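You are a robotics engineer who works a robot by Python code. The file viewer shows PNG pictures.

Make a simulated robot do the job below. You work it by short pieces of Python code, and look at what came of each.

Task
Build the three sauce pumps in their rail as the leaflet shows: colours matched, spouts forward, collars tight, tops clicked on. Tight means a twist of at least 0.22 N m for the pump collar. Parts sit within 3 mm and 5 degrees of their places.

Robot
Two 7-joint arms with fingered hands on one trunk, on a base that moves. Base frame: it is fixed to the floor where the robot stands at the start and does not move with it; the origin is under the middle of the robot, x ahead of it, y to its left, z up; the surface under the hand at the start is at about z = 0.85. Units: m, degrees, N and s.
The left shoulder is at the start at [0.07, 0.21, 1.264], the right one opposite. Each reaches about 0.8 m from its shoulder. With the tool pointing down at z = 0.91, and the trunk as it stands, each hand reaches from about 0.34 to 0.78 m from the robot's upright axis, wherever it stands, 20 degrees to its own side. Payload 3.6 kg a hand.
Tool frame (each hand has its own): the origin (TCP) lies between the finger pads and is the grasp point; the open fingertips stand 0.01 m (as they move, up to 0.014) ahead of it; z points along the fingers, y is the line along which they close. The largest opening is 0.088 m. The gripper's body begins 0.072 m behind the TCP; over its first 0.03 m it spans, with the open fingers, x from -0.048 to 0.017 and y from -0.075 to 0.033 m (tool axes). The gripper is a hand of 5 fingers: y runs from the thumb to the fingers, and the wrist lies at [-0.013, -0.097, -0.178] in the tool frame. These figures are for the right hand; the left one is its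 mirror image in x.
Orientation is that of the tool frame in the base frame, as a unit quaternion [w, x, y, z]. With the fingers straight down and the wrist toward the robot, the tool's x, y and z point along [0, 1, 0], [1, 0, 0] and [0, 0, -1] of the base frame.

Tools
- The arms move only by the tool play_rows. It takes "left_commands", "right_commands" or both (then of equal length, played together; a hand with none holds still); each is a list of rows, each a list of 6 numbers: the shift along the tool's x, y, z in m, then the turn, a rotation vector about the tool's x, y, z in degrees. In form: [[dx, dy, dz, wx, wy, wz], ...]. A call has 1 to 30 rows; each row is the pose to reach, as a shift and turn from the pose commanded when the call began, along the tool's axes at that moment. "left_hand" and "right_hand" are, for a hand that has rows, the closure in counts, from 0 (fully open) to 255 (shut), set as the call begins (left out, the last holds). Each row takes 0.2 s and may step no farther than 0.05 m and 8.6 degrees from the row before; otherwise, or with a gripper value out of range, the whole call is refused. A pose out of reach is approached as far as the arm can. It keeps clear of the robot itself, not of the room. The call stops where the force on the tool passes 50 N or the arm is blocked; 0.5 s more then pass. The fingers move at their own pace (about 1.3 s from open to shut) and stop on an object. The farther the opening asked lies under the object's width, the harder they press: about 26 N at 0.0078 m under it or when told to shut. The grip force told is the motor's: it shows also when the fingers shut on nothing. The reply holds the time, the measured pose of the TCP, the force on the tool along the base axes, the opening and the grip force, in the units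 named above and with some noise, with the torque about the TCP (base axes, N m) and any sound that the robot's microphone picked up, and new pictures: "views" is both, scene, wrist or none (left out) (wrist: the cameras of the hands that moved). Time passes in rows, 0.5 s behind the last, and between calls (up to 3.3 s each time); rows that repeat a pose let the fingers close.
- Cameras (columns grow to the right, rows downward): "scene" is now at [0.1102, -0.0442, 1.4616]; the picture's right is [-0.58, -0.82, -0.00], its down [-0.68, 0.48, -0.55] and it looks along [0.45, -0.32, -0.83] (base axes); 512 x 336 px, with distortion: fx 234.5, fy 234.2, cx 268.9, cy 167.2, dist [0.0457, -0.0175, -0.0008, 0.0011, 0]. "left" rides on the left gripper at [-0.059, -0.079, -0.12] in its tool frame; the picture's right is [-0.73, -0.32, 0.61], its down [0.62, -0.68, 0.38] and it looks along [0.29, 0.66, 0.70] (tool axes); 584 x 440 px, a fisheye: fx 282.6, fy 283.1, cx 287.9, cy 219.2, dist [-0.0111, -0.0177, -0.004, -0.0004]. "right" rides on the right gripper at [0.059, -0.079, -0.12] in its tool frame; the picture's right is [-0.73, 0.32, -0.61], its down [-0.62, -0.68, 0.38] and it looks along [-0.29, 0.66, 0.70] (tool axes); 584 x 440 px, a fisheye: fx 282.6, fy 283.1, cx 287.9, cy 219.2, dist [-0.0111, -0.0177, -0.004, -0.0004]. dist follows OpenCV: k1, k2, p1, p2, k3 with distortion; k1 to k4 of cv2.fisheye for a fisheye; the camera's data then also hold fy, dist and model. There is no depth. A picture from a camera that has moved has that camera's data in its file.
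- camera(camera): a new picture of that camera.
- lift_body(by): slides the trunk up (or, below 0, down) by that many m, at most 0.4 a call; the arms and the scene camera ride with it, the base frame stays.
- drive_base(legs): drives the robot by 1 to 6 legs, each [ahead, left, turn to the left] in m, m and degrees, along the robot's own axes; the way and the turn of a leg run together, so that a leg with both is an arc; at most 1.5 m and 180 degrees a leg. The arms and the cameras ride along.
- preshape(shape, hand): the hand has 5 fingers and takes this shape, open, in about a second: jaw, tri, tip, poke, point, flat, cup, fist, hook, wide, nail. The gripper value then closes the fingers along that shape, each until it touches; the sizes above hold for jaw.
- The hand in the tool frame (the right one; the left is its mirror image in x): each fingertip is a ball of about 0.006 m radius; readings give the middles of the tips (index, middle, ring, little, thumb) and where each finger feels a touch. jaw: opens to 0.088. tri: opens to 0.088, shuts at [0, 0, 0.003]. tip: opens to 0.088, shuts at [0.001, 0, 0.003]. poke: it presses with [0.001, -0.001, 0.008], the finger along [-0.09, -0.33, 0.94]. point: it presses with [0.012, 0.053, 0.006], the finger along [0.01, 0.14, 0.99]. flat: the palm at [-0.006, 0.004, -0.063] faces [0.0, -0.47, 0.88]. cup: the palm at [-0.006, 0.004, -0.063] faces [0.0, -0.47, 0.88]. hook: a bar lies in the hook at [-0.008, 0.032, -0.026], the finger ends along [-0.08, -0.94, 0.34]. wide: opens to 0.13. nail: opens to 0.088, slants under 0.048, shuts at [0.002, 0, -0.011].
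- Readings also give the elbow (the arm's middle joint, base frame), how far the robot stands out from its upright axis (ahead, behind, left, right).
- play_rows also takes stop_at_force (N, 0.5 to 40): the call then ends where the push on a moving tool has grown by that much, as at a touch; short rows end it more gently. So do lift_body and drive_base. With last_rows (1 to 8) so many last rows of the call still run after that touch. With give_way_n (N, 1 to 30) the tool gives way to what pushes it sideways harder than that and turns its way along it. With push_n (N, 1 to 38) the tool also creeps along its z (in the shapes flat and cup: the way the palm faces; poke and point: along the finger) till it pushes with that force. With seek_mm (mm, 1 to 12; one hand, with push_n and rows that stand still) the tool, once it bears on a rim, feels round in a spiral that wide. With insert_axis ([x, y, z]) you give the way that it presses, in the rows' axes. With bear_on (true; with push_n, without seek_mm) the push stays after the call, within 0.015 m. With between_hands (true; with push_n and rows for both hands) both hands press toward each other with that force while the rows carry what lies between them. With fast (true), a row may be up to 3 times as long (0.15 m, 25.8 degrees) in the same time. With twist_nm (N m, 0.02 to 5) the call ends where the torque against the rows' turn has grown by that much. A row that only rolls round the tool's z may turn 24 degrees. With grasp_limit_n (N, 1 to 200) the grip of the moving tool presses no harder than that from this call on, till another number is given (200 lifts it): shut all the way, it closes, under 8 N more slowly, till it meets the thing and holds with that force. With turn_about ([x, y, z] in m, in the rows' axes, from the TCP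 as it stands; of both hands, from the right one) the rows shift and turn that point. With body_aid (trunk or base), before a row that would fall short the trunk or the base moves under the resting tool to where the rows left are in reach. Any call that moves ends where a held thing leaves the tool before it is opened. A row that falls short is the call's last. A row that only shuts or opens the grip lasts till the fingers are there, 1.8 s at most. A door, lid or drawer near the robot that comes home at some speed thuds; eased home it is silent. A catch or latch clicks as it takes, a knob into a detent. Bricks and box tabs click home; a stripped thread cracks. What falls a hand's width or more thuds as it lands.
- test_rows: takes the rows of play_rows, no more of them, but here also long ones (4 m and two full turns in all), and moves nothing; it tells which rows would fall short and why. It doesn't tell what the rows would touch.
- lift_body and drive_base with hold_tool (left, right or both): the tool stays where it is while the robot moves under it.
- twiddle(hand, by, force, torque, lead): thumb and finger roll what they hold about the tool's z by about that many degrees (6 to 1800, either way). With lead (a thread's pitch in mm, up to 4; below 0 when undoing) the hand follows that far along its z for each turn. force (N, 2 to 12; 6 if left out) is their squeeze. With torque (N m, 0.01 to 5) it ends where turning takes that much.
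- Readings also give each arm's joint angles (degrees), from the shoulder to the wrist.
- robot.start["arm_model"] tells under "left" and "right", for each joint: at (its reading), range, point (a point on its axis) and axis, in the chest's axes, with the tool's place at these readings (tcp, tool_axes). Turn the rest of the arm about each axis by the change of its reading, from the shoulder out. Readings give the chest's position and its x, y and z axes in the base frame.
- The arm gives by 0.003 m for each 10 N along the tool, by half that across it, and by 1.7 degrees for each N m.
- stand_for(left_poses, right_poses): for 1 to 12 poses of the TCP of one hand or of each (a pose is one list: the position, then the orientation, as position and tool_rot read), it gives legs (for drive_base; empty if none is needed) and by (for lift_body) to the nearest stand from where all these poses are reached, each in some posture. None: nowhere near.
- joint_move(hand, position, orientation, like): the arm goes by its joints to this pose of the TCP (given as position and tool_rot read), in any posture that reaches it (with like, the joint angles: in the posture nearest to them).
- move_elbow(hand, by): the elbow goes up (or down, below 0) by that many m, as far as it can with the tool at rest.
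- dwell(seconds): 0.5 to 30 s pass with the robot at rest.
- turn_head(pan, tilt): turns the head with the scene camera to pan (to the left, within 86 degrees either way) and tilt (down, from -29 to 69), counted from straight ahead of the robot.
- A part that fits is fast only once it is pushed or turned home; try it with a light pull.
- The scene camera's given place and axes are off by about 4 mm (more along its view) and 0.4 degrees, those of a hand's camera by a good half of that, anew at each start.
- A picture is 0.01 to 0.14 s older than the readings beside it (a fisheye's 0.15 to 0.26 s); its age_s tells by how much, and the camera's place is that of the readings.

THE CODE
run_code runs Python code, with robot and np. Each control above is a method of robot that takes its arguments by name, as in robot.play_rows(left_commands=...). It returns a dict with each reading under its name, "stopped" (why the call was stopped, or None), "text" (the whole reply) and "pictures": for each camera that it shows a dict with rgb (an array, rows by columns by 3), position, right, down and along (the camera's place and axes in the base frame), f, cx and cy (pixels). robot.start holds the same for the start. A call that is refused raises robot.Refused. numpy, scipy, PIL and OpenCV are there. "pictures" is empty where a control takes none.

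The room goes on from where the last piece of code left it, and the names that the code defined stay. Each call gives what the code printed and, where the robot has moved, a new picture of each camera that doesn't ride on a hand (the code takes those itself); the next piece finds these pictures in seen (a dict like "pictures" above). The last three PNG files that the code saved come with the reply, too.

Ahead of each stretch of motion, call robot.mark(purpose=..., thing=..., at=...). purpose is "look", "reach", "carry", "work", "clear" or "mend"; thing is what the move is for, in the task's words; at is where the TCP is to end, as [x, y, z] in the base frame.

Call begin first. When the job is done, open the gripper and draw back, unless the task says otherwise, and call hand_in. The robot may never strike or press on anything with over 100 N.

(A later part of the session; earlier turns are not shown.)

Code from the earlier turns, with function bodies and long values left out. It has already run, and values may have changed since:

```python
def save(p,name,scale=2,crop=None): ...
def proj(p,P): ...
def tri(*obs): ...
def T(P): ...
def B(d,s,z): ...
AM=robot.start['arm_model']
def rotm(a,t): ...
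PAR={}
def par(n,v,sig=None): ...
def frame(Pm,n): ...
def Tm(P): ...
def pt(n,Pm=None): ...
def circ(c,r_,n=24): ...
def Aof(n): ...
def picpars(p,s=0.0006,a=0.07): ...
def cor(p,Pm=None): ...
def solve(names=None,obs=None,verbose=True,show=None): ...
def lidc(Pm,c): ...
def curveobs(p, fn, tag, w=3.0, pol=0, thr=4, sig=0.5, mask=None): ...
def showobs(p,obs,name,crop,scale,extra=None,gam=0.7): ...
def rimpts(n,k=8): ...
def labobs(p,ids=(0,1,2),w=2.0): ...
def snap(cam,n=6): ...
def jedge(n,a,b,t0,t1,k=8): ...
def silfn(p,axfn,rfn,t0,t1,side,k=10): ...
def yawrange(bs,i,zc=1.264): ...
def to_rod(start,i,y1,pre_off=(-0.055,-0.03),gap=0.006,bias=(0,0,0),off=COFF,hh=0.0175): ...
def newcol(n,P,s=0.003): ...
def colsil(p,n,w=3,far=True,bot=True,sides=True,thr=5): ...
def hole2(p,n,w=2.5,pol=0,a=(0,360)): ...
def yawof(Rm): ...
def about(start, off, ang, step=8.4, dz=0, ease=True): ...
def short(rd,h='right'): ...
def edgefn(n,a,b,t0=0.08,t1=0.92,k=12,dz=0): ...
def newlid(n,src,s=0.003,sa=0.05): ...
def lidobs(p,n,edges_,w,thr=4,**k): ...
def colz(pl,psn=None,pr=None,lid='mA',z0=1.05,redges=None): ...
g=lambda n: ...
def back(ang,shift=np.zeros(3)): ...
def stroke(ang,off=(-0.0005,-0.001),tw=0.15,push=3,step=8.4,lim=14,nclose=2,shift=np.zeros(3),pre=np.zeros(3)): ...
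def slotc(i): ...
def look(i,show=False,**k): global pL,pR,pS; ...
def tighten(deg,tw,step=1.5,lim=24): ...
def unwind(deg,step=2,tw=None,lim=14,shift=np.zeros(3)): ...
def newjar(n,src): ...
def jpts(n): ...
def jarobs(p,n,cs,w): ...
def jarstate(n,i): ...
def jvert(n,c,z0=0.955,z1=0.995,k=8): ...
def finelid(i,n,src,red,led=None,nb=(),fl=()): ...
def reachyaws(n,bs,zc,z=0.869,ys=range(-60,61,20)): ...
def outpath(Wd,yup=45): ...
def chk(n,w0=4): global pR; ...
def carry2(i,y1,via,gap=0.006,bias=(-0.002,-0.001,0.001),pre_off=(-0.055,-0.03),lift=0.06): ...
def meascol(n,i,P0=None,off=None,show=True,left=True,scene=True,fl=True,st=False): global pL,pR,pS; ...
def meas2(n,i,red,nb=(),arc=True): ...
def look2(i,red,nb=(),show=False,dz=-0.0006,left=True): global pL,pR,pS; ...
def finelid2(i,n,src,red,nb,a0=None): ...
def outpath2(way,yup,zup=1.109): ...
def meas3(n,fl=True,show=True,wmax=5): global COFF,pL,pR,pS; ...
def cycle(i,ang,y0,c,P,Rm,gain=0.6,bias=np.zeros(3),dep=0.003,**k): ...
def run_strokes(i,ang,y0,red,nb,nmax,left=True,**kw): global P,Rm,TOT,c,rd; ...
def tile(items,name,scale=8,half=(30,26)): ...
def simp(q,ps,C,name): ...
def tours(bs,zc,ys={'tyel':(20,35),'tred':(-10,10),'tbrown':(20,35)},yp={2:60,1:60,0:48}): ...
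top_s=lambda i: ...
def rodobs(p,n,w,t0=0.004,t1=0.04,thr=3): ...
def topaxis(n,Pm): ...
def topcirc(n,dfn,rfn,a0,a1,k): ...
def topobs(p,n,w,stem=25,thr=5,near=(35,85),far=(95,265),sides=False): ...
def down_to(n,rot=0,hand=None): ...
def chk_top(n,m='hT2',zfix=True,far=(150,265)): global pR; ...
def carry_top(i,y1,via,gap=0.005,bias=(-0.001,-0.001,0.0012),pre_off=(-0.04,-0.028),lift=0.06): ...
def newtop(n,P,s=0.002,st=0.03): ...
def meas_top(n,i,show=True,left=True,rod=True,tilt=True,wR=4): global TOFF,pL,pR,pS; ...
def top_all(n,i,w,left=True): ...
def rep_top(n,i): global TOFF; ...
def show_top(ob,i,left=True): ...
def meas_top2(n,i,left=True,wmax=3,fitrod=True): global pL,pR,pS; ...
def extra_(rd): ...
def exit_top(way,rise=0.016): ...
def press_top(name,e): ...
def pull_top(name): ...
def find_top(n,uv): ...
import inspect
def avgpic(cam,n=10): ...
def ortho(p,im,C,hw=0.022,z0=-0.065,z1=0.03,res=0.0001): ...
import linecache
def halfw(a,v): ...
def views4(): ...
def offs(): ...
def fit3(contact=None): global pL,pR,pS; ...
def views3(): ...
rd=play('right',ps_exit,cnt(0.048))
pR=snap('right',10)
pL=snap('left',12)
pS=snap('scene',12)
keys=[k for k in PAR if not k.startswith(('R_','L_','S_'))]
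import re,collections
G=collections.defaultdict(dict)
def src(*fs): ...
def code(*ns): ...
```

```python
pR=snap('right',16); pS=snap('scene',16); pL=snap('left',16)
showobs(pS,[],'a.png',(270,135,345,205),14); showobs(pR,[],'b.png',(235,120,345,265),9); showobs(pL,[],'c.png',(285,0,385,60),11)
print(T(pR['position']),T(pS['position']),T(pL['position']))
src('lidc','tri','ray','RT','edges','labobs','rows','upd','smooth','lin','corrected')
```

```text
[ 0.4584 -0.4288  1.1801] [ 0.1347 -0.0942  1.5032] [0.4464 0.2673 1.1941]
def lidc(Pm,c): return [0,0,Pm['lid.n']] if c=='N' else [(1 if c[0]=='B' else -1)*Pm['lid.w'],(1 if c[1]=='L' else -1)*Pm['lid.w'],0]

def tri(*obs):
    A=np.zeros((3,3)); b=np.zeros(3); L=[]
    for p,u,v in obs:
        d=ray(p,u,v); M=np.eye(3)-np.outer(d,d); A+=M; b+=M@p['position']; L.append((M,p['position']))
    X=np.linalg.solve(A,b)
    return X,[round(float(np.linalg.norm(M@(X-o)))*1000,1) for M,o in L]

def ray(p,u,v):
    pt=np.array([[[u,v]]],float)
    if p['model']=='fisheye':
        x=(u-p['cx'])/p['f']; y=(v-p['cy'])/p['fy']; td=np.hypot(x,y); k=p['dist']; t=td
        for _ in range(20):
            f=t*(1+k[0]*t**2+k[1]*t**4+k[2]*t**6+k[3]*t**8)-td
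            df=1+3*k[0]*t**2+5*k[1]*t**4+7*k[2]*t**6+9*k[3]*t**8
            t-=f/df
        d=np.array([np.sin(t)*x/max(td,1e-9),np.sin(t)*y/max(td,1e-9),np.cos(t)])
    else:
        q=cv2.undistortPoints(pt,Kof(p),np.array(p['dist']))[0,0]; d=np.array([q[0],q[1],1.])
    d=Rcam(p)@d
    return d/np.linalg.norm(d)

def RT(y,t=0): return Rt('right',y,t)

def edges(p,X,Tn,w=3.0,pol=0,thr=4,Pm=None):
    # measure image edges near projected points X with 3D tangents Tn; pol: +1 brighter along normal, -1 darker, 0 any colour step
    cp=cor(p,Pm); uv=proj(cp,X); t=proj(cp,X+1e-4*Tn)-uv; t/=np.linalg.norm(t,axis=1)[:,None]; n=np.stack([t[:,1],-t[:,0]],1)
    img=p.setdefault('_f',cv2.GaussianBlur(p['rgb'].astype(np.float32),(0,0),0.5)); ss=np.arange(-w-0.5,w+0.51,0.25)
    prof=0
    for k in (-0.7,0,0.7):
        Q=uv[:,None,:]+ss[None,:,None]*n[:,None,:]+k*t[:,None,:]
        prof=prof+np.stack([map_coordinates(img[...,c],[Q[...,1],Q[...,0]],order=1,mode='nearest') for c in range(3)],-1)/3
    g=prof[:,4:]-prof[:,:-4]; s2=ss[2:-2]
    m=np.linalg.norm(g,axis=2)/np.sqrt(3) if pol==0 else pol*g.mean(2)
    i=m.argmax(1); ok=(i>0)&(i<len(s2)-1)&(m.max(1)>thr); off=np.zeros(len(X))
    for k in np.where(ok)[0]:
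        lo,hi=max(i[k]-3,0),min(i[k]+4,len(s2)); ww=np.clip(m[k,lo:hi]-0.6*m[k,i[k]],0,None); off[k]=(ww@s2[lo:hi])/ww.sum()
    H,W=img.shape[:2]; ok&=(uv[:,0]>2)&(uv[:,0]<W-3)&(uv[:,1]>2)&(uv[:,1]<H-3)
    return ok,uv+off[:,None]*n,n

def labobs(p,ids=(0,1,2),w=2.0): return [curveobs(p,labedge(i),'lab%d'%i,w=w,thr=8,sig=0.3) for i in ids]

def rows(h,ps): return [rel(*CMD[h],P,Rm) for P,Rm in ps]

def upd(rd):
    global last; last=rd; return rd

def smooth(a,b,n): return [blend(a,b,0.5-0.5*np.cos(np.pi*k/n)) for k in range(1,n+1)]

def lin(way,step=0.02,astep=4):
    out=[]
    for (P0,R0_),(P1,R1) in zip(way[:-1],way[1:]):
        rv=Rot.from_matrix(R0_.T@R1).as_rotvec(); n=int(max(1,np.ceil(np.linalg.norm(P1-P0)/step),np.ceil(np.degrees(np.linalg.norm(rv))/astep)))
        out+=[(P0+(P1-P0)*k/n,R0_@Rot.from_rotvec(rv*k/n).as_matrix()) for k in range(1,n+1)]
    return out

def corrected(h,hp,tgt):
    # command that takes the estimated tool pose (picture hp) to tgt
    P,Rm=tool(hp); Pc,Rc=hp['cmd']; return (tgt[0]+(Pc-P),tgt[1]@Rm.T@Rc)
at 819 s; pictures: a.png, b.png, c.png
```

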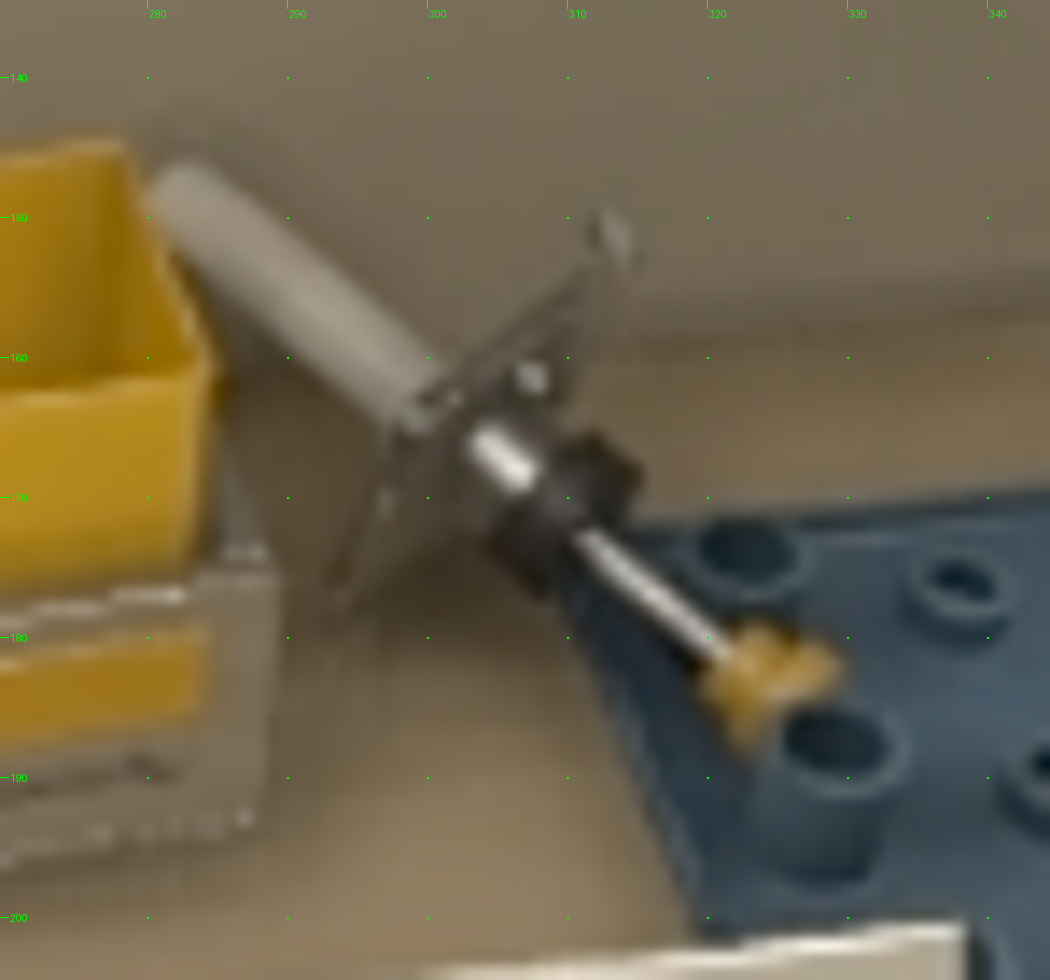

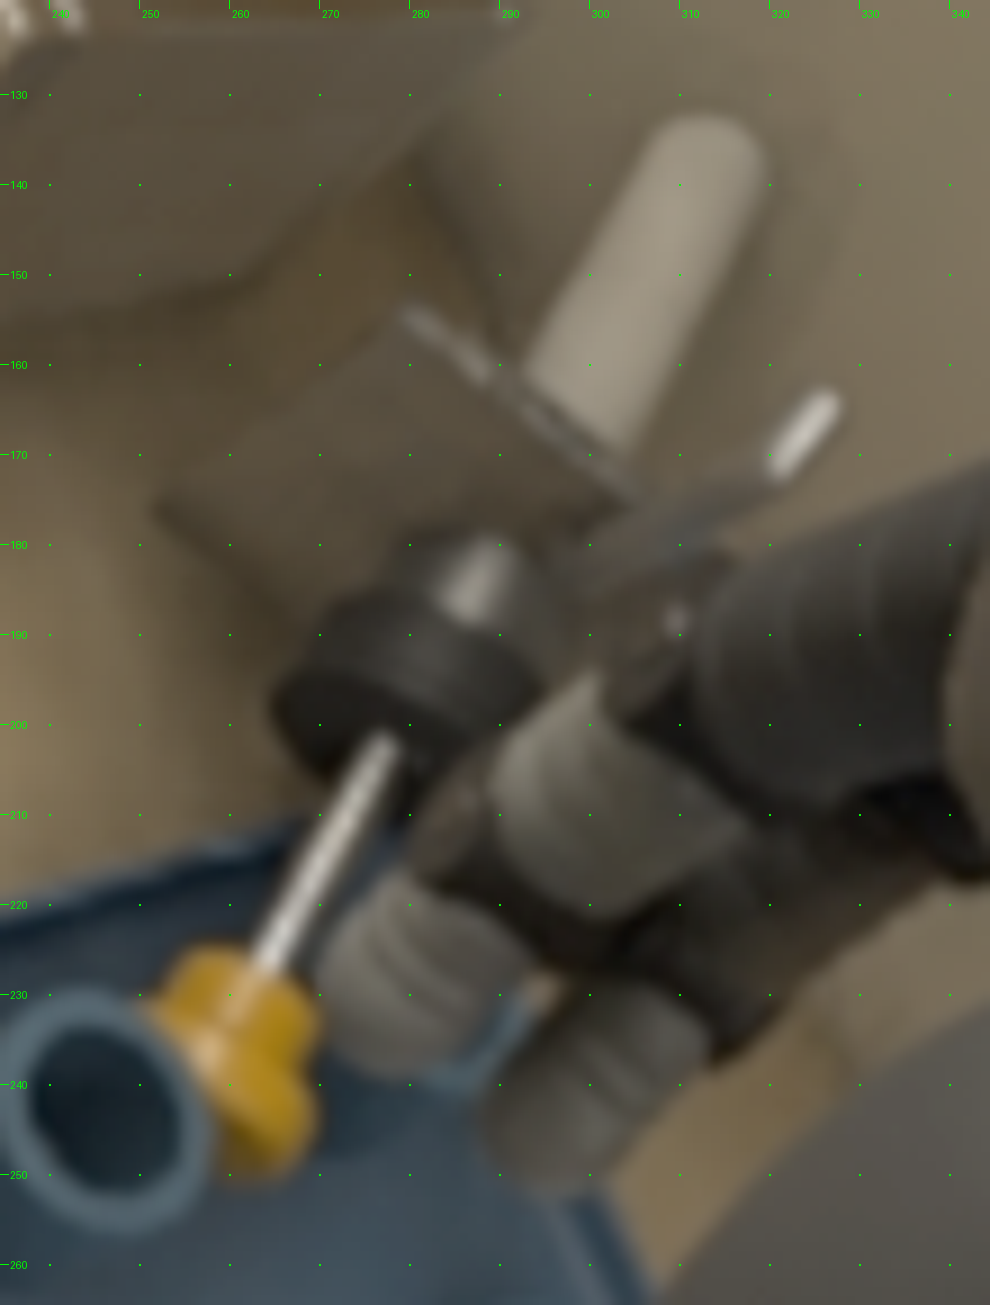

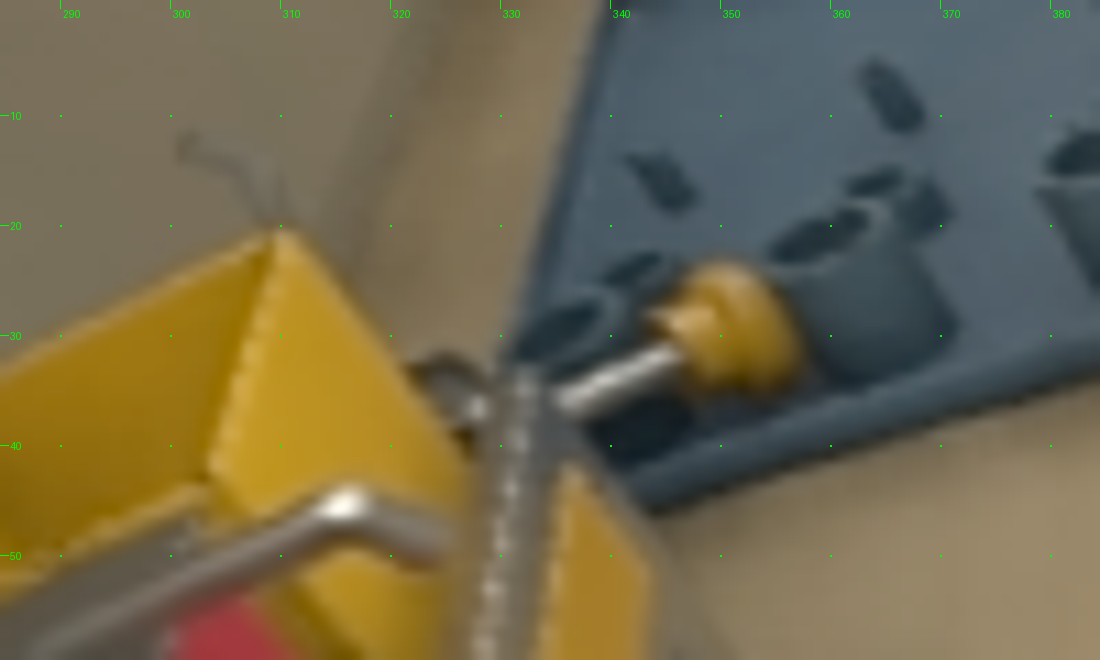

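```python
for p_ in(pS,pL,pR):
    ob0=[o for o in labobs(p_,w=2.5) if len(o[2])]; solve(picpars(p_),ob0,verbose=True)
cS,cR,cL=cor(pS),cor(pR),cor(pL)
for nm,ob in dict(cylend=[(cS,282.3,148.5),(cR,313,137.5)],coltop=[(cS,311,172.5),(cR,276,203)],stem=[(cS,321.5,181.5),(cR,262.5,229),(cL,346.5,31)],
   bend=[(cS,313.8,153),(cR,320.5,172.5),(cL,305.5,14.8)],tip=[(cS,312.7,150.3),(cR,326.5,163.5),(cL,301,13)],c1=[(cS,293.3,178.3),(cR,251.3,176)],c2=[(cS,297.8,164.8),(cR,279.5,154.3)],c3=[(cS,310.5,154.8),(cR,305.5,174.8)]).items():
    X,e=tri(*ob); print(nm,T(X).round(4),e)
showobs(pL,[],'c.png',(230,40,340,135),10); showobs(pS,[],'a.png',(180,125,295,205),9); showobs(pR,[],'b.png',(170,0,320,170),6)
```

```text
S_513:lab0=0.54 S_513:lab1=0.71 S_513:lab2=0.70

L_514:lab0=0.15 L_514:lab1=0.16 L_514:lab2=0.36

R_512:lab0=0.16 R_512:lab1=0.26 R_512:lab2=0.44

cylend [ 0.8626 -0.2509  0.9267] [0.2, 0.2]
coltop [ 0.7509 -0.342   0.8874] [1.0, 1.0]
stem [ 0.7106 -0.3719  0.8785] [1.1, 1.4, 0.6]
bend [ 0.7596 -0.3422  0.9769] [1.1, 0.6, 0.7]
tip [ 0.7624 -0.3365  0.9887] [2.5, 1.7, 1.2]
c1 [ 0.7567 -0.2779  0.8574] [2.4, 2.4]
c2 [ 0.7496 -0.2867  0.9354] [0.1, 0.1]
c3 [ 0.7605 -0.3333  0.96  ] [6.1, 6.1]
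at 819 s; pictures: c.png, a.png, b.png
```

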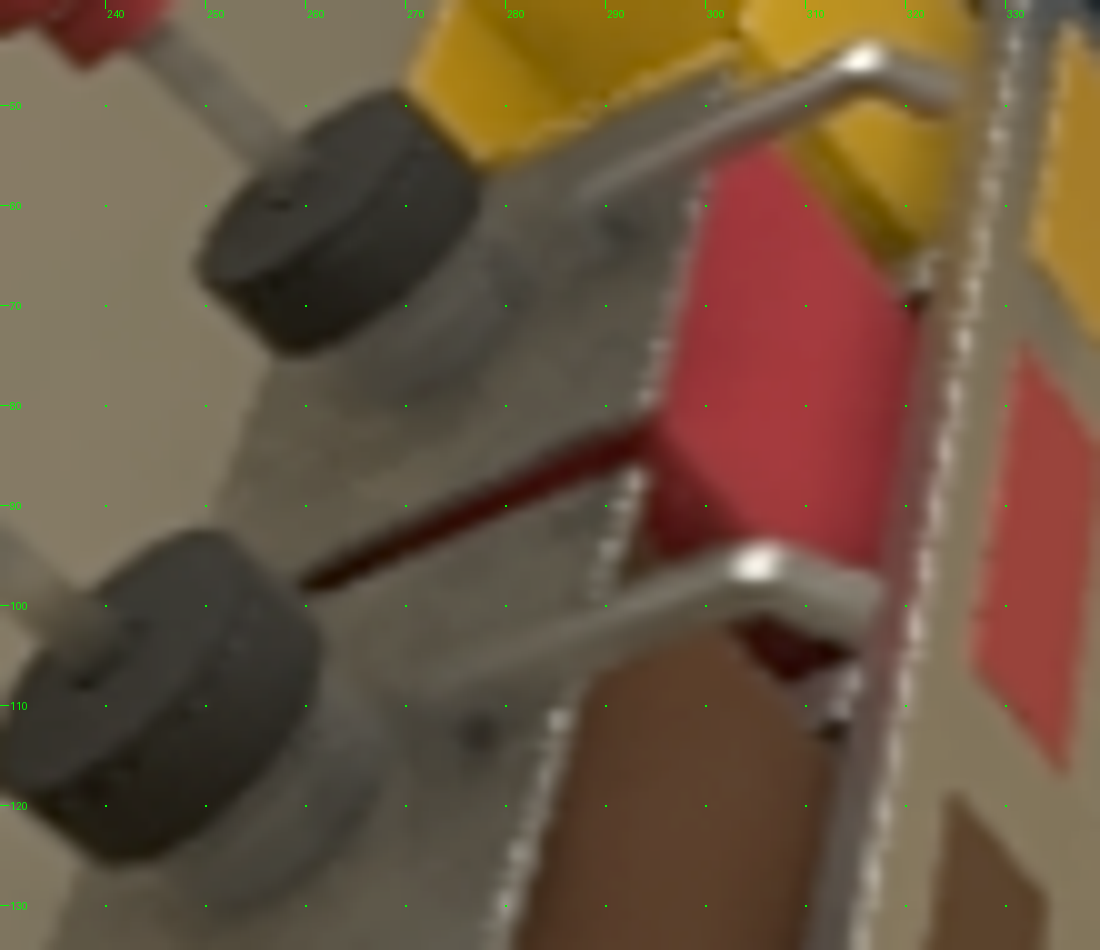

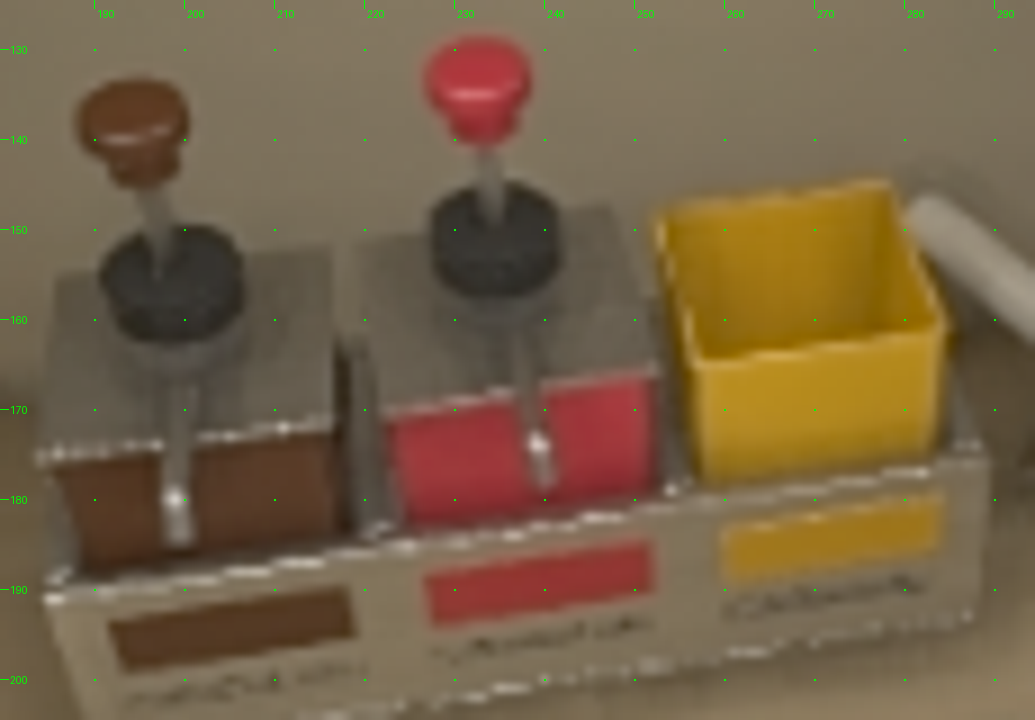

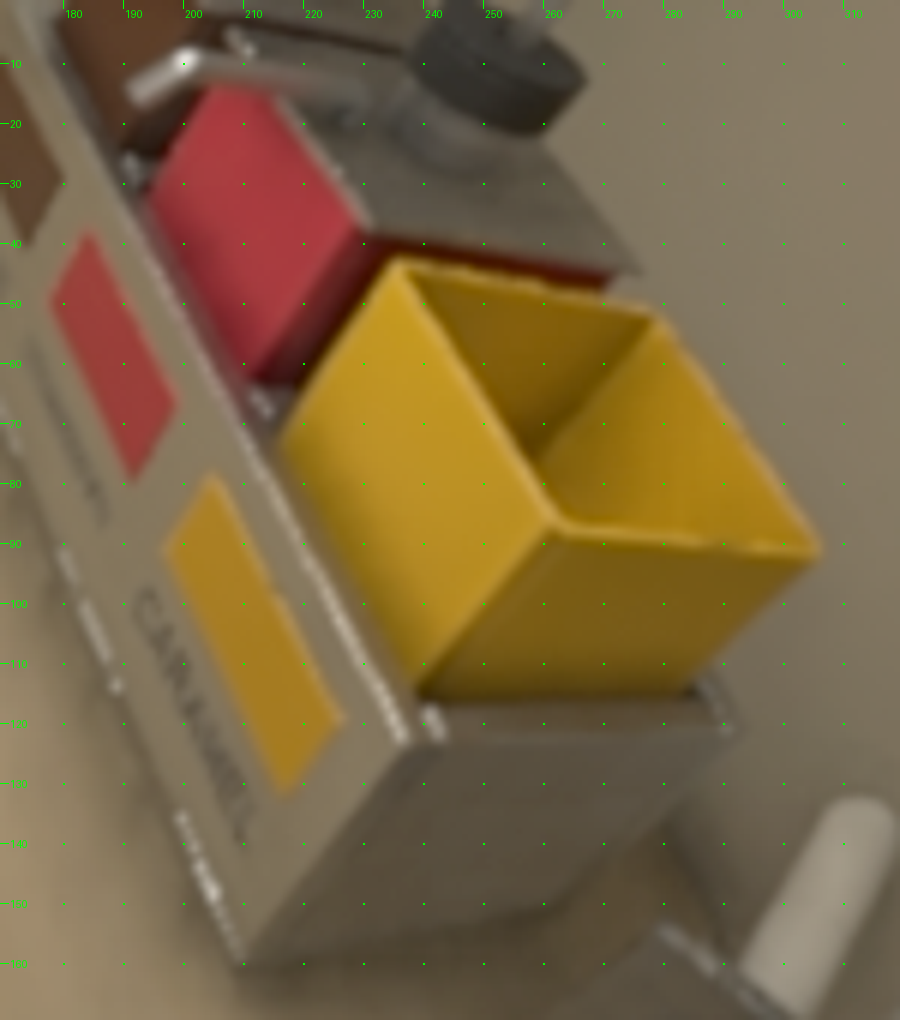

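```python
print(AM['right']['range']); print(AM['left']['range']); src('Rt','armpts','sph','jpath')
for k in ('at','point','axis','tcp','tool_axes'): print(k,np.round(AM['right'][k],3).tolist())
o,f,l=frame(PAR,'m1')
for nm,ob in dict(bend=[(cS,239.2,173.8),(cR,200.5,9.8),(cL,315.5,46)],tip=[(cS,240,178.3),(cR,191.5,16),(cL,324.5,49.5)],base=[(cL,288,59),(cR,229,16.5)]).items():
    X,e=tri(*ob); print(nm,np.round([(X-o)@f,(X-o)@l,X[2]-PAR['m1.z']],4),e)
for n in ('cyl0','cyl1','cyl2','pl0','pl1','pl2','sp0','sp1','sp2'): print(n,G[n])
```

```text
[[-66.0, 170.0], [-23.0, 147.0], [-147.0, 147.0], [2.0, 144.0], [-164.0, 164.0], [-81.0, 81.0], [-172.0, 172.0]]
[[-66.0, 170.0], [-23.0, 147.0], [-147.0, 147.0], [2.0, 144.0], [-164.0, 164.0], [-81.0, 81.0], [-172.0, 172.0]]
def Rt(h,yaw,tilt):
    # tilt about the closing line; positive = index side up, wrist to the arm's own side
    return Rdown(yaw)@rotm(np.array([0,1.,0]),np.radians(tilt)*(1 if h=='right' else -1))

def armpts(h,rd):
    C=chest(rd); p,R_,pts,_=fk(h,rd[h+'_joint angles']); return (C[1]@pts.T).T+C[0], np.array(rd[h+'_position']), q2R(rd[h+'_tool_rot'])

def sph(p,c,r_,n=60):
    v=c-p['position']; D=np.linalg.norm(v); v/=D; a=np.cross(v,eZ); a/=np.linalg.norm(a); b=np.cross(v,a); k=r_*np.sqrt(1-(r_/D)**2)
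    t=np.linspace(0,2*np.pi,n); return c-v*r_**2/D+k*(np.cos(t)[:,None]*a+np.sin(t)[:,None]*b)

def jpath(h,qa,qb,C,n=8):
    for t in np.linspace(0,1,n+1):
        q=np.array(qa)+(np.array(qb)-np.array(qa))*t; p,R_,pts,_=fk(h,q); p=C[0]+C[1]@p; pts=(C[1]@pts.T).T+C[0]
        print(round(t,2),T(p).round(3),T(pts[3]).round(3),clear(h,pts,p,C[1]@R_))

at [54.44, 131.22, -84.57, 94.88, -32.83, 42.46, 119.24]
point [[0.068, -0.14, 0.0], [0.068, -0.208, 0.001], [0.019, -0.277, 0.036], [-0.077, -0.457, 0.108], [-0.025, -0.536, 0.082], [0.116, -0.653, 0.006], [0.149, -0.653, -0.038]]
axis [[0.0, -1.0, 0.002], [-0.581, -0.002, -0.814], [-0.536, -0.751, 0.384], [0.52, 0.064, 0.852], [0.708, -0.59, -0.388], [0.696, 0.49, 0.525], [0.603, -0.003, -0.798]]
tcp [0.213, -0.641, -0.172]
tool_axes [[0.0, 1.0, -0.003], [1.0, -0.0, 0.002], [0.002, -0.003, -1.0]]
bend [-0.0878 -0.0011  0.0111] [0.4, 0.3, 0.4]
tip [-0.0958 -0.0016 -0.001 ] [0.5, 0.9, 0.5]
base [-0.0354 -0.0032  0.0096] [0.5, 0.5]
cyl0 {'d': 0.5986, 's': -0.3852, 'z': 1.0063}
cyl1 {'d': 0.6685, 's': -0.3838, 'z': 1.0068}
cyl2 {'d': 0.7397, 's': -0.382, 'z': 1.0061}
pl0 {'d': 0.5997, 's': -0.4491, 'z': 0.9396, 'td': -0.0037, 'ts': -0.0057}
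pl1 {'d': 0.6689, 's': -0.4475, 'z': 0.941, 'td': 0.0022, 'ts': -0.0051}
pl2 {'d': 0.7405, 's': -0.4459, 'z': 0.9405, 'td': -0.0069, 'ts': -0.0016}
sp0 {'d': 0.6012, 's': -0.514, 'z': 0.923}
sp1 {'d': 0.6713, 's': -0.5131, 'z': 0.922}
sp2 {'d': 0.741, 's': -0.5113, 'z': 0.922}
at 819 s; pictures: none, as the robot has not moved
```

```python
A0={}
def newpump(n,O,A,sp=0.01,sa=0.1):
    A0[n]=A.copy(); t=T(O)
    for k,v in zip('dsz',t): par(n+'.'+k,v,sp)
    for k in('wx','wy','wz'): par(n+'.'+k,0,sa)
    par(n+'.e',0.0,0.008)
    return [n+'.'+k for k in('d','s','z','wx','wy','wz','e')]
def pA(n,Pm=None):
    Pm=Pm or PAR; w=np.array([Pm[n+'.wx'],Pm[n+'.wy'],Pm[n+'.wz']]); a=np.linalg.norm(w); return A0[n]@(rotm(w,a) if a>1e-12 else np.eye(3))
def pl_(n,L,Pm=None): Pm=Pm or PAR; return pt(n,Pm)+np.atleast_2d(np.array(L,float))@pA(n,Pm).T
ZC0,ZC1,ZB,ZS,ZT=0.0199,0.0371,-0.118,0.0772,0.102
def pax(n): return lambda Pm:(pt(n,Pm),pA(n,Pm)[:,2])
def psil(p,n,r_,z0,z1,w,tag,k=10,thr=3,sides=(1,-1)): return [o for o in[curveobs(p,silfn(p,pax(n),lambda Pm:r_,z0,z1,sd,k),tag+'%d'%sd,w=w,pol=0,thr=thr) for sd in sides] if len(o[2])]
def pcircfn(n,z,r_,a0,a1,k=10,e=0):
    t=np.radians(np.linspace(a0,a1,k))
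    def f(Pm):
        A=pA(n,Pm); return pl_(n,np.c_[r_*np.cos(t),r_*np.sin(t),np.full(k,z+(Pm[n+'.e'] if e else 0))],Pm),np.c_[-np.sin(t),np.cos(t),0*t]@A.T
    return f
def pnear(p,n): v=pA(n).T@(cor(p)['position']-pt(n)); return np.degrees(np.arctan2(v[1],v[0]))
def pcirc(p,n,z,r_,a0,a1,w,tag,k=10,e=0,thr=3):
    a=pnear(p,n); return [o for o in[curveobs(p,pcircfn(n,z,r_,a+a0,a+a1,k,e),tag,w=w,pol=0,thr=thr)] if len(o[2])]
def pedgefn(n,a,b,t0=0.05,t1=0.95,dz=0,k=12):
    t=np.linspace(t0,t1,k)[:,None]
    def f(Pm):
        A_,B_=pl_(n,np.array([lidc(Pm,a),lidc(Pm,b)])+[0,0,dz],Pm); u=(B_-A_)/np.linalg.norm(B_-A_); return A_+t*(B_-A_),np.tile(u,(k,1))
    return f
def pedge(p,n,es,w,thr=3): return [o for o in[curveobs(p,pedgefn(n,*e),e[0]+e[1],w=w,pol=0,thr=thr) for e in es] if len(o[2])]
def ppt(p,n,L,uv,sig=0.7,e=0): return [(p,lambda Pm:pl_(n,np.array(L,float)+[0,0,Pm[n+'.e'] if e else 0],Pm),np.array([uv],float),None,sig,'pt')]
BEND=(-0.0865,0,0.0095); TIP=(-0.0958,0,-0.001)
def pwire(n,k=8):
    e=PAR[n+'.e']; W=[pedgefn(n,a,b,0,1,0,k)(PAR)[0] for a,b in(('FL','FR'),('FR','BR'),('BR','BL'),('BL','FL'))]
    W+=[pcircfn(n,z,r_,0,345,24)(PAR)[0] for z,r_ in((ZC0,0.0229),(ZC1,0.0229),(ZB,0.0124),(ZT+e,0.0171),(ZS+e,0.0112))]
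    W+=[pl_(n,np.vstack([np.linspace((-0.035,0,0.0095),BEND,6),[TIP]]))]
    return np.vstack(W)
u=B(0.7106,-0.3719,0.8785)-B(0.8626,-0.2509,0.9267); u/=np.linalg.norm(u); O=B(0.8626,-0.2509,0.9267)+0.118*u
f=B(0.7596,-0.3422,0.9769)-O; f-=u*(f@u); f/=np.linalg.norm(f); A=np.array([-f,np.cross(u,-f),u]).T
ns=newpump('pf',O,A); print(T(O),Tm(A.T).round(2))
pts=ppt(pS,'pf',BEND,(313.8,153),1)+ppt(pR,'pf',BEND,(320.5,172.5),1)+ppt(pL,'pf',BEND,(305.5,14.8),1)+ppt(pR,'pf',TIP,(326.5,163.5),1.2)+ppt(pL,'pf',TIP,(301,13),1)\
 +ppt(pR,'pf',(0,0,ZB),(313,137.5),1.5)+ppt(pS,'pf',(0,0,ZB),(282.3,148.5),1)+ppt(pR,'pf',(0,0,ZS),(262.5,229),1.5,1)+ppt(pS,'pf',(0,0,ZS),(321.5,181.5),1,1)+ppt(pL,'pf',(0,0,ZS),(346.5,31),1.2,1)
solve(ns,pts)
for c in('FL','FR','BL','BR'): X=pl_('pf',lidc(PAR,c)); print(c,T(X[0]).round(3),proj(cR,X).round(1),proj(cS,X).round(1))
showobs(pS,pts,'a.png',(270,135,345,205),14,pwire('pf')); showobs(pR,pts,'b.png',(235,120,345,265),9,pwire('pf')); showobs(pL,pts,'c.png',(285,0,385,60),11,pwire('pf'))
```

```text
[ 0.773  -0.3222  0.8983] [[ 0.13  0.22 -0.97]
 [ 0.64 -0.77 -0.09]
 [-0.76 -0.6  -0.24]]
S_513:pt=0.19 R_512:pt=0.50 L_514:pt=0.63 R_512:pt=0.74 L_514:pt=0.38 R_512:pt=0.56 S_513:pt=0.44 R_512:pt=0.38 S_513:pt=0.27 L_514:pt=0.59
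pf.d=0.7775(1.9); pf.s=-0.3207(1.4); pf.z=0.8962(1.2); pf.wx=0.0054(16.3); pf.wy=-0.0186(14.7); pf.wz=0.0449(20.4); pf.e=0.0077(2.1)
FL [ 0.801 -0.367  0.942] [[328.2 196.7]] [[315.8 152.7]]
FR [ 0.74  -0.291  0.946] [[280.2 153.4]] [[299.9 164.3]]
BL [ 0.815 -0.35   0.847] [[291.  210.7]] [[307.5 169.1]]
BR [ 0.754 -0.274  0.851] [[248.4 175.6]] [[292.5 180.7]]
at 819 s; pictures: a.png, b.png, c.png
```

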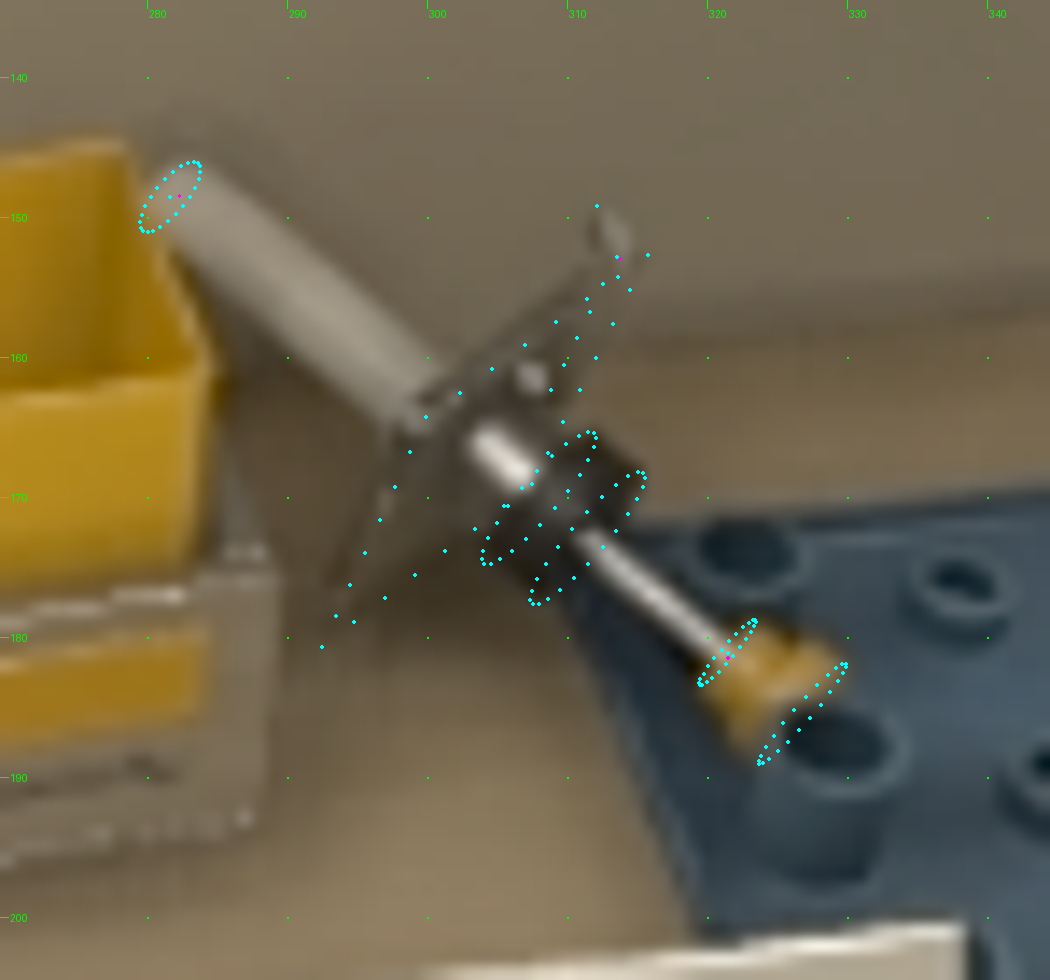

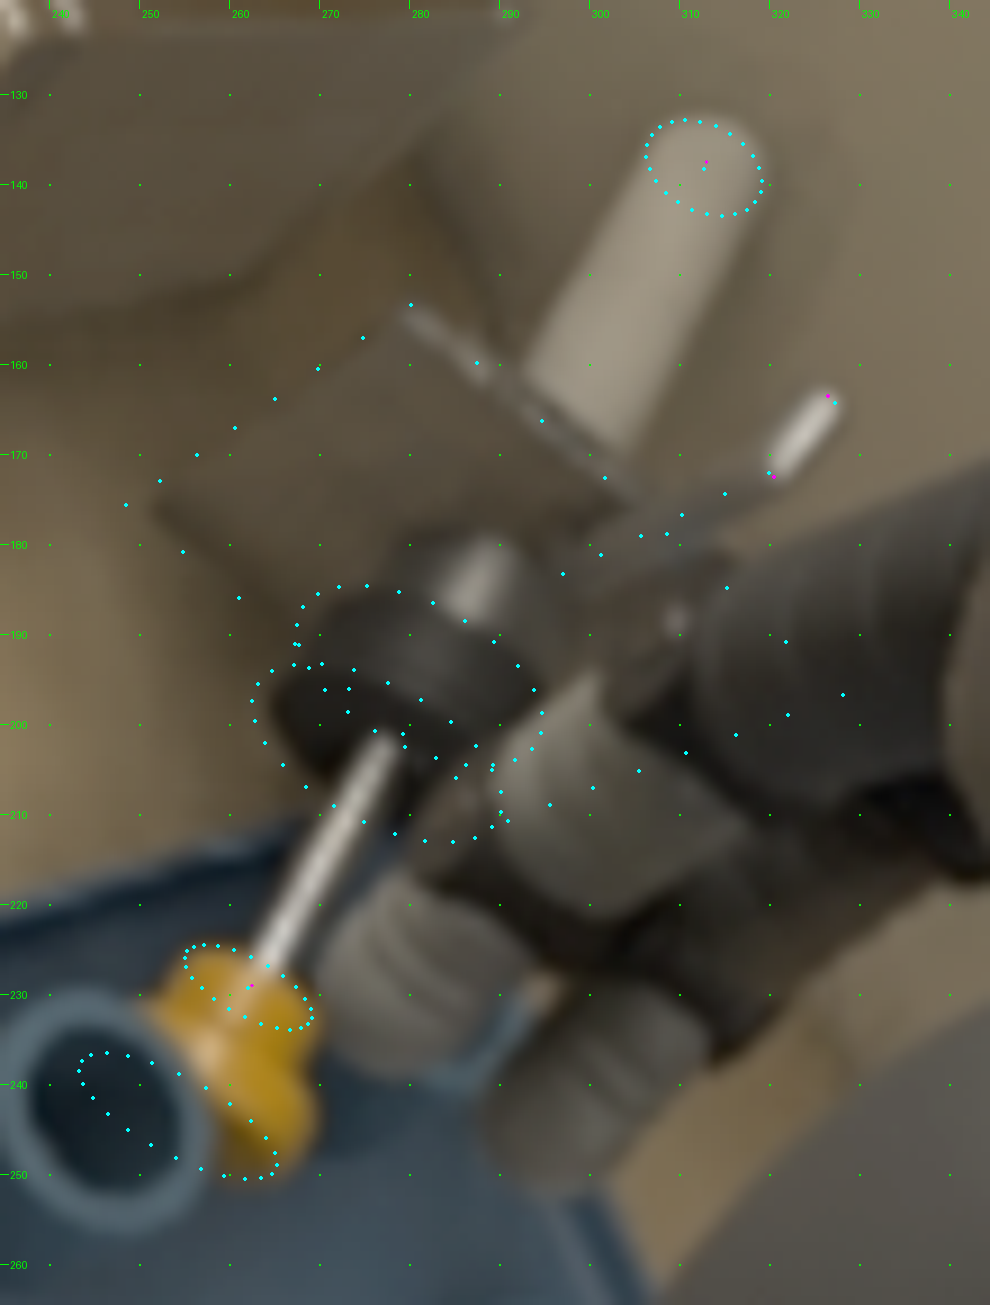

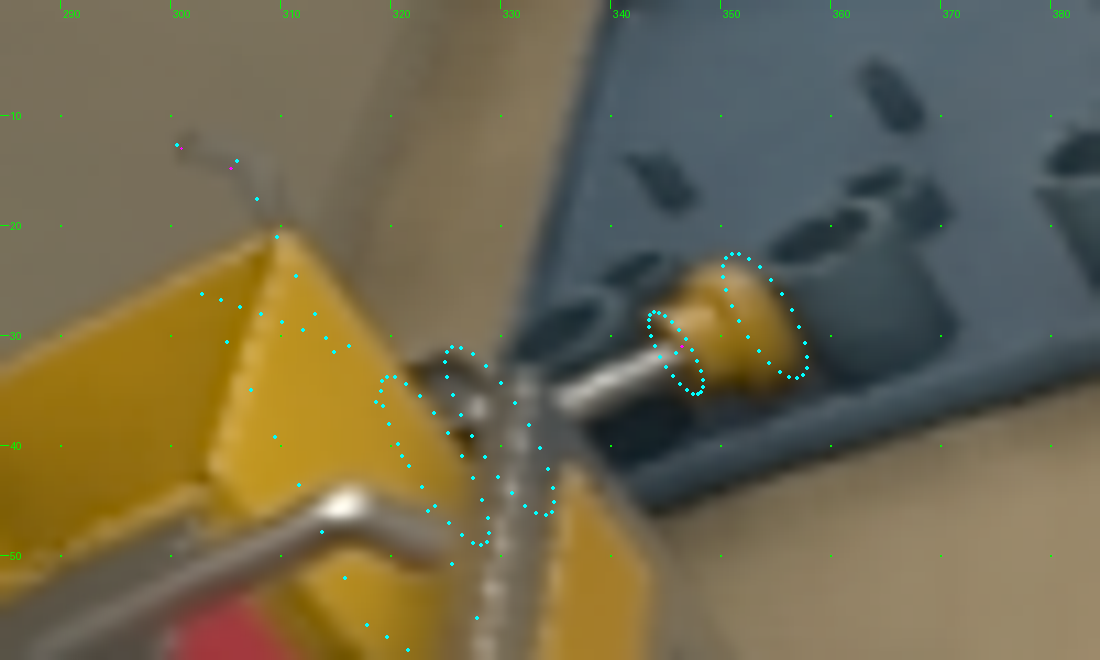

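```python
con=[(None,lambda Pm,c=c:pl_('pf',lidc(Pm,c),Pm)[0,2]-0.8505,None,None,0.0007,'tab') for c in('BL','BR')]
pts2=pts+ppt(pR,'pf',lidc(PAR,'FR'),(279.5,154),1)+ppt(pR,'pf',lidc(PAR,'BR'),(250.8,176),1)
solve(ns,pts2+con,verbose=False)
for w in(2.5,1.5):
    ob=psil(pR,'pf',0.0124,-0.11,-0.06,w,'cy')+psil(pS,'pf',0.0124,-0.11,-0.03,1.2,'cy')+psil(pR,'pf',0.0229,0.022,0.035,w,'col',5,sides=(1,-1))+psil(pS,'pf',0.0229,0.022,0.035,1.2,'col',5)+pedge(pR,'pf',[('FR','BR'),('BR','BL',0.05,0.3)],w,2)+pcirc(pR,'pf',ZB,0.0124,-70,70,w,'end')
    ob=[o for o in ob if not(o[0] is pR and o[5].startswith('col') and o[2][:,0].mean()>280)]
    solve(ns+picpars(pR)+picpars(pS),ob+pts2+con+labobs(pR)+labobs(pS),verbose=w<2)
print(Tm(pA('pf').T).round(3),'collar',T(pl_('pf',(0,0,0.0285))[0]).round(4),'end',T(pl_('pf',(0,0,ZB))[0]).round(4),'top',T(pl_('pf',(0,0,ZT+PAR['pf.e']))[0]).round(4))
showobs(pR,ob,'b.png',(235,120,345,265),9,pwire('pf'))
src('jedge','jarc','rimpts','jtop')
```

```text
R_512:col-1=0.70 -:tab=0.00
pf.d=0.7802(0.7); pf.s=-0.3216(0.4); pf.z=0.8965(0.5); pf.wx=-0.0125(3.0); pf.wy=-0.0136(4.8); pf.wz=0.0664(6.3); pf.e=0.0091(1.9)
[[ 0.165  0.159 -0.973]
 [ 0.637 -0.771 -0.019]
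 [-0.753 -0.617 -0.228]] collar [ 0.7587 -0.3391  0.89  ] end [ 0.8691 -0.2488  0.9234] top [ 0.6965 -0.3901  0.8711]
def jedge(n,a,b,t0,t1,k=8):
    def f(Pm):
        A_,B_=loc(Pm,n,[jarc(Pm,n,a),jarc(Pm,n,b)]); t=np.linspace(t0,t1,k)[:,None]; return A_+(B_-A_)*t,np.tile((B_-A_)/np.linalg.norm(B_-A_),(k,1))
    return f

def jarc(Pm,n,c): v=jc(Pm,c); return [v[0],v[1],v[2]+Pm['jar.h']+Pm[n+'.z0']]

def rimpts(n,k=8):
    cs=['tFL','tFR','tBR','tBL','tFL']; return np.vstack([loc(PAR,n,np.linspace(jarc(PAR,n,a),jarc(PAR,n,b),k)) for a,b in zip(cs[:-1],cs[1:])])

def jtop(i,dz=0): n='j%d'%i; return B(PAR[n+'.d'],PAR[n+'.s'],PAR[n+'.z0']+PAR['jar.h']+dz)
at 819 s; pictures: b.png
```

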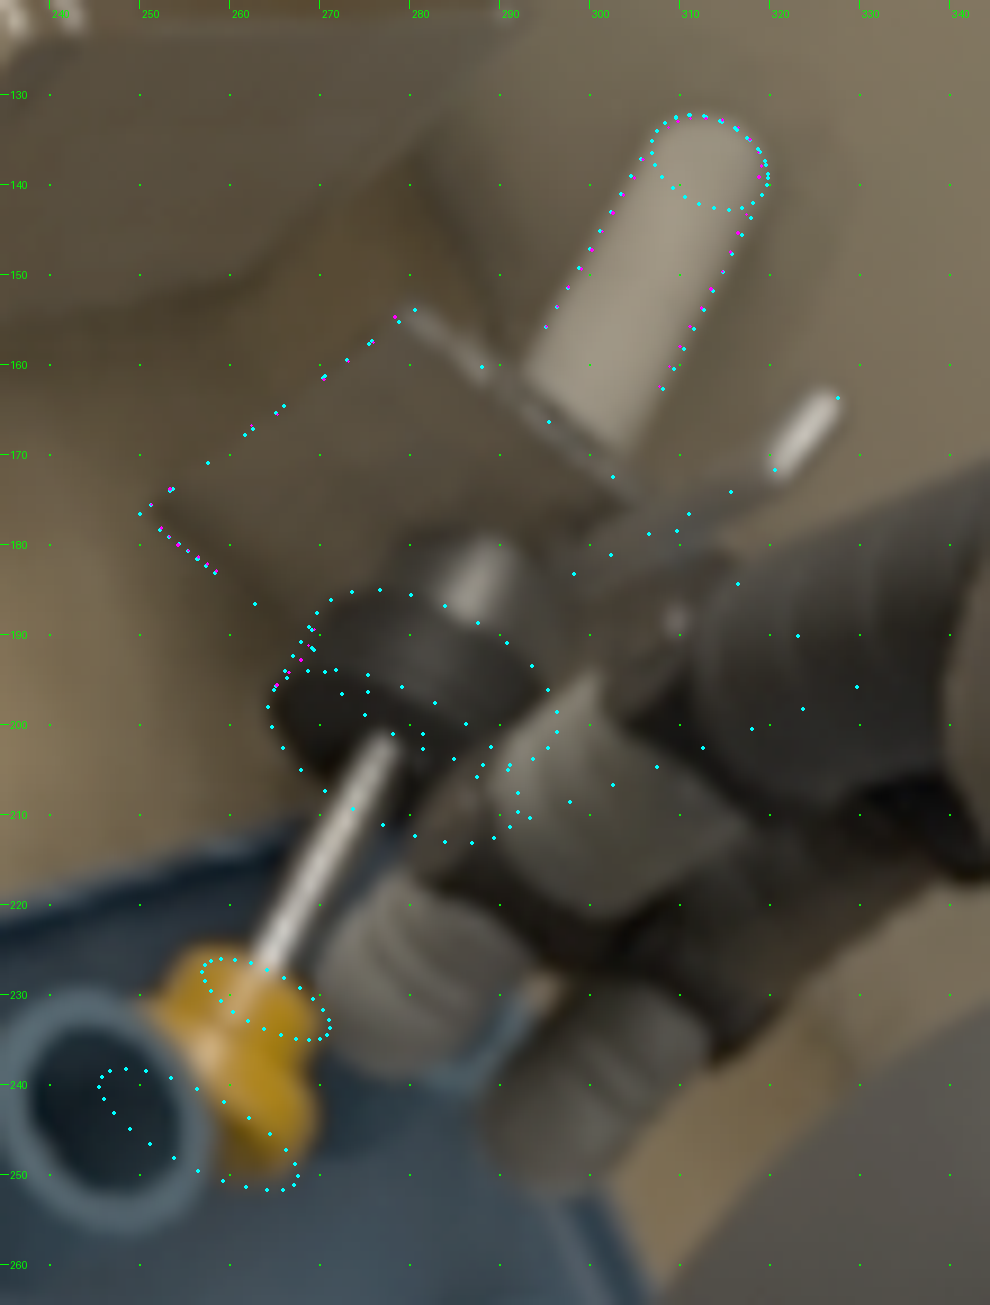

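```python
print(G['j2'],G['j2b']); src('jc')
nj=newjar('j2c','m2')
JE=[('tFL','tFR'),('tFR','tBR'),('tBR','tBL'),('tBL','tFL')]
for w in(3,2,1.5):
    ob=[curveobs(pR,jedge('j2c',a,b,0.1,0.9),a+b,w=w,pol=0,thr=4) for a,b in JE[2:]]+[curveobs(pL,jedge('j2c',a,b,0.1,0.9),a+b,w=w,pol=0,thr=4) for a,b in JE[1:2]]+[curveobs(pS,jedge('j2c',a,b,0.1,0.9),a+b,w=1.2,pol=0,thr=4) for a,b in JE[1:]]
    ob+=jarobs(pR,'j2c',['FL','BR'],w)+jarobs(pL,'j2c',['FR'],w)
    ob=[o for o in ob if len(o[2])]
    solve(nj+picpars(pR)+picpars(pS)+picpars(pL),ob+labobs(pR)+labobs(pS)+labobs(pL)+lidobs(pR,'m1',[('FR','BR'),('FL','FR',0.6,0.97)],2),verbose=w<2)
jarstate('j2c',2)
socks=np.vstack([circ(B(PAR[n+'.d'],PAR[n+'.s'],0.895),0.018) for n in('cyl0','cyl1','cyl2')])
showobs(pR,ob,'b.png',(170,0,320,170),6,rimpts('j2c',3)); showobs(pS,ob,'a.png',(240,130,360,215),9,np.vstack([rimpts('j2c',3),socks])); showobs(pR,[],'c.png',(160,190,330,330),6,socks)
```

```text
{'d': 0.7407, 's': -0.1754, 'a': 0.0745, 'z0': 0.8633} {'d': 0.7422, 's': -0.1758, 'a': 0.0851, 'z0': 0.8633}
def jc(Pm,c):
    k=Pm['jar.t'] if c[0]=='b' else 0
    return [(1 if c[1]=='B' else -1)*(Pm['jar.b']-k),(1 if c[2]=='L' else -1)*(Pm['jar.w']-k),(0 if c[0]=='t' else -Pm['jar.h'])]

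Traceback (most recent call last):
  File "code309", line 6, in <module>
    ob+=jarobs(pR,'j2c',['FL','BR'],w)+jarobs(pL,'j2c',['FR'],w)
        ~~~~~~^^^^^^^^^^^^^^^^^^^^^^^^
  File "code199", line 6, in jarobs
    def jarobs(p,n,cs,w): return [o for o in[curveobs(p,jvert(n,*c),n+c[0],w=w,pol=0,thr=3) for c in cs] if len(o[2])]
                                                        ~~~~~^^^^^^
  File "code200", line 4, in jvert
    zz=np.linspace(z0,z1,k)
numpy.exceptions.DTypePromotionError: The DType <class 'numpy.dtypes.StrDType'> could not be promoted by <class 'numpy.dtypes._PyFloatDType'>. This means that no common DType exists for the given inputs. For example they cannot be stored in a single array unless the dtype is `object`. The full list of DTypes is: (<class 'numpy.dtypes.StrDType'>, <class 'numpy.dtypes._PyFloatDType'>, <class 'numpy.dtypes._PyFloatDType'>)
at 819 s; pictures: none, as the robot has not moved
```

```python
for w in(3,2,1.5):
    ob=[curveobs(pR,jedge('j2c',a,b,0.1,0.9),a+b,w=w,pol=0,thr=4) for a,b in JE[1:3]]+[curveobs(pL,jedge('j2c',a,b,0.1,0.9),a+b,w=w,pol=0,thr=4) for a,b in JE[1:3]]+[curveobs(pS,jedge('j2c',a,b,0.1,0.9),a+b,w=1.2,pol=0,thr=4) for a,b in JE[1:]]
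    ob+=jarobs(pR,'j2c',[('FL',),('BR',)],w)+jarobs(pL,'j2c',[('FR',)],w)
    ob=[o for o in ob if len(o[2])]
    solve(nj+picpars(pR)+picpars(pS)+picpars(pL),ob+labobs(pR)+labobs(pS)+labobs(pL)+lidobs(pR,'m1',[('FR','BR'),('FL','FR',0.6,0.97)],2),verbose=w<2)
jarstate('j2c',2)
socks=np.vstack([circ(B(PAR[n+'.d'],PAR[n+'.s'],0.895),0.018) for n in('cyl0','cyl1','cyl2')])
showobs(pR,ob,'b.png',(170,0,320,170),6,rimpts('j2c',3)); showobs(pS,ob,'a.png',(240,130,360,215),9,np.vstack([rimpts('j2c',3),socks])); showobs(pR,[],'c.png',(160,190,330,330),6,socks)
```

```text
R_512:tFRtBR=0.34 R_512:tBRtBL=0.62 L_514:tFRtBR=0.35 L_514:tBRtBL=0.38 S_513:tFRtBR=0.38 S_513:tBRtBL=0.21 S_513:tBLtFL=0.48 R_512:j2cFL=1.50 R_512:j2cBR=0.20 L_514:j2cFR=0.47 R_512:lab0=0.21 R_512:lab1=0.29 R_512:lab2=0.42 S_513:lab0=0.10 S_513:lab1=0.16 S_513:lab2=0.44 L_514:lab0=0.14 L_514:lab1=0.17 L_514:lab2=0.33 R_512:m1FRBR=1.28 R_512:m1FLFR=0.83
j2c.d=0.7419(0.3); j2c.s=-0.1779(0.3); j2c.a=0.0537(8.5)
j2c jar back,left [1.5 0.5] yaw -1.01
at 819 s; pictures: b.png, a.png, c.png
```

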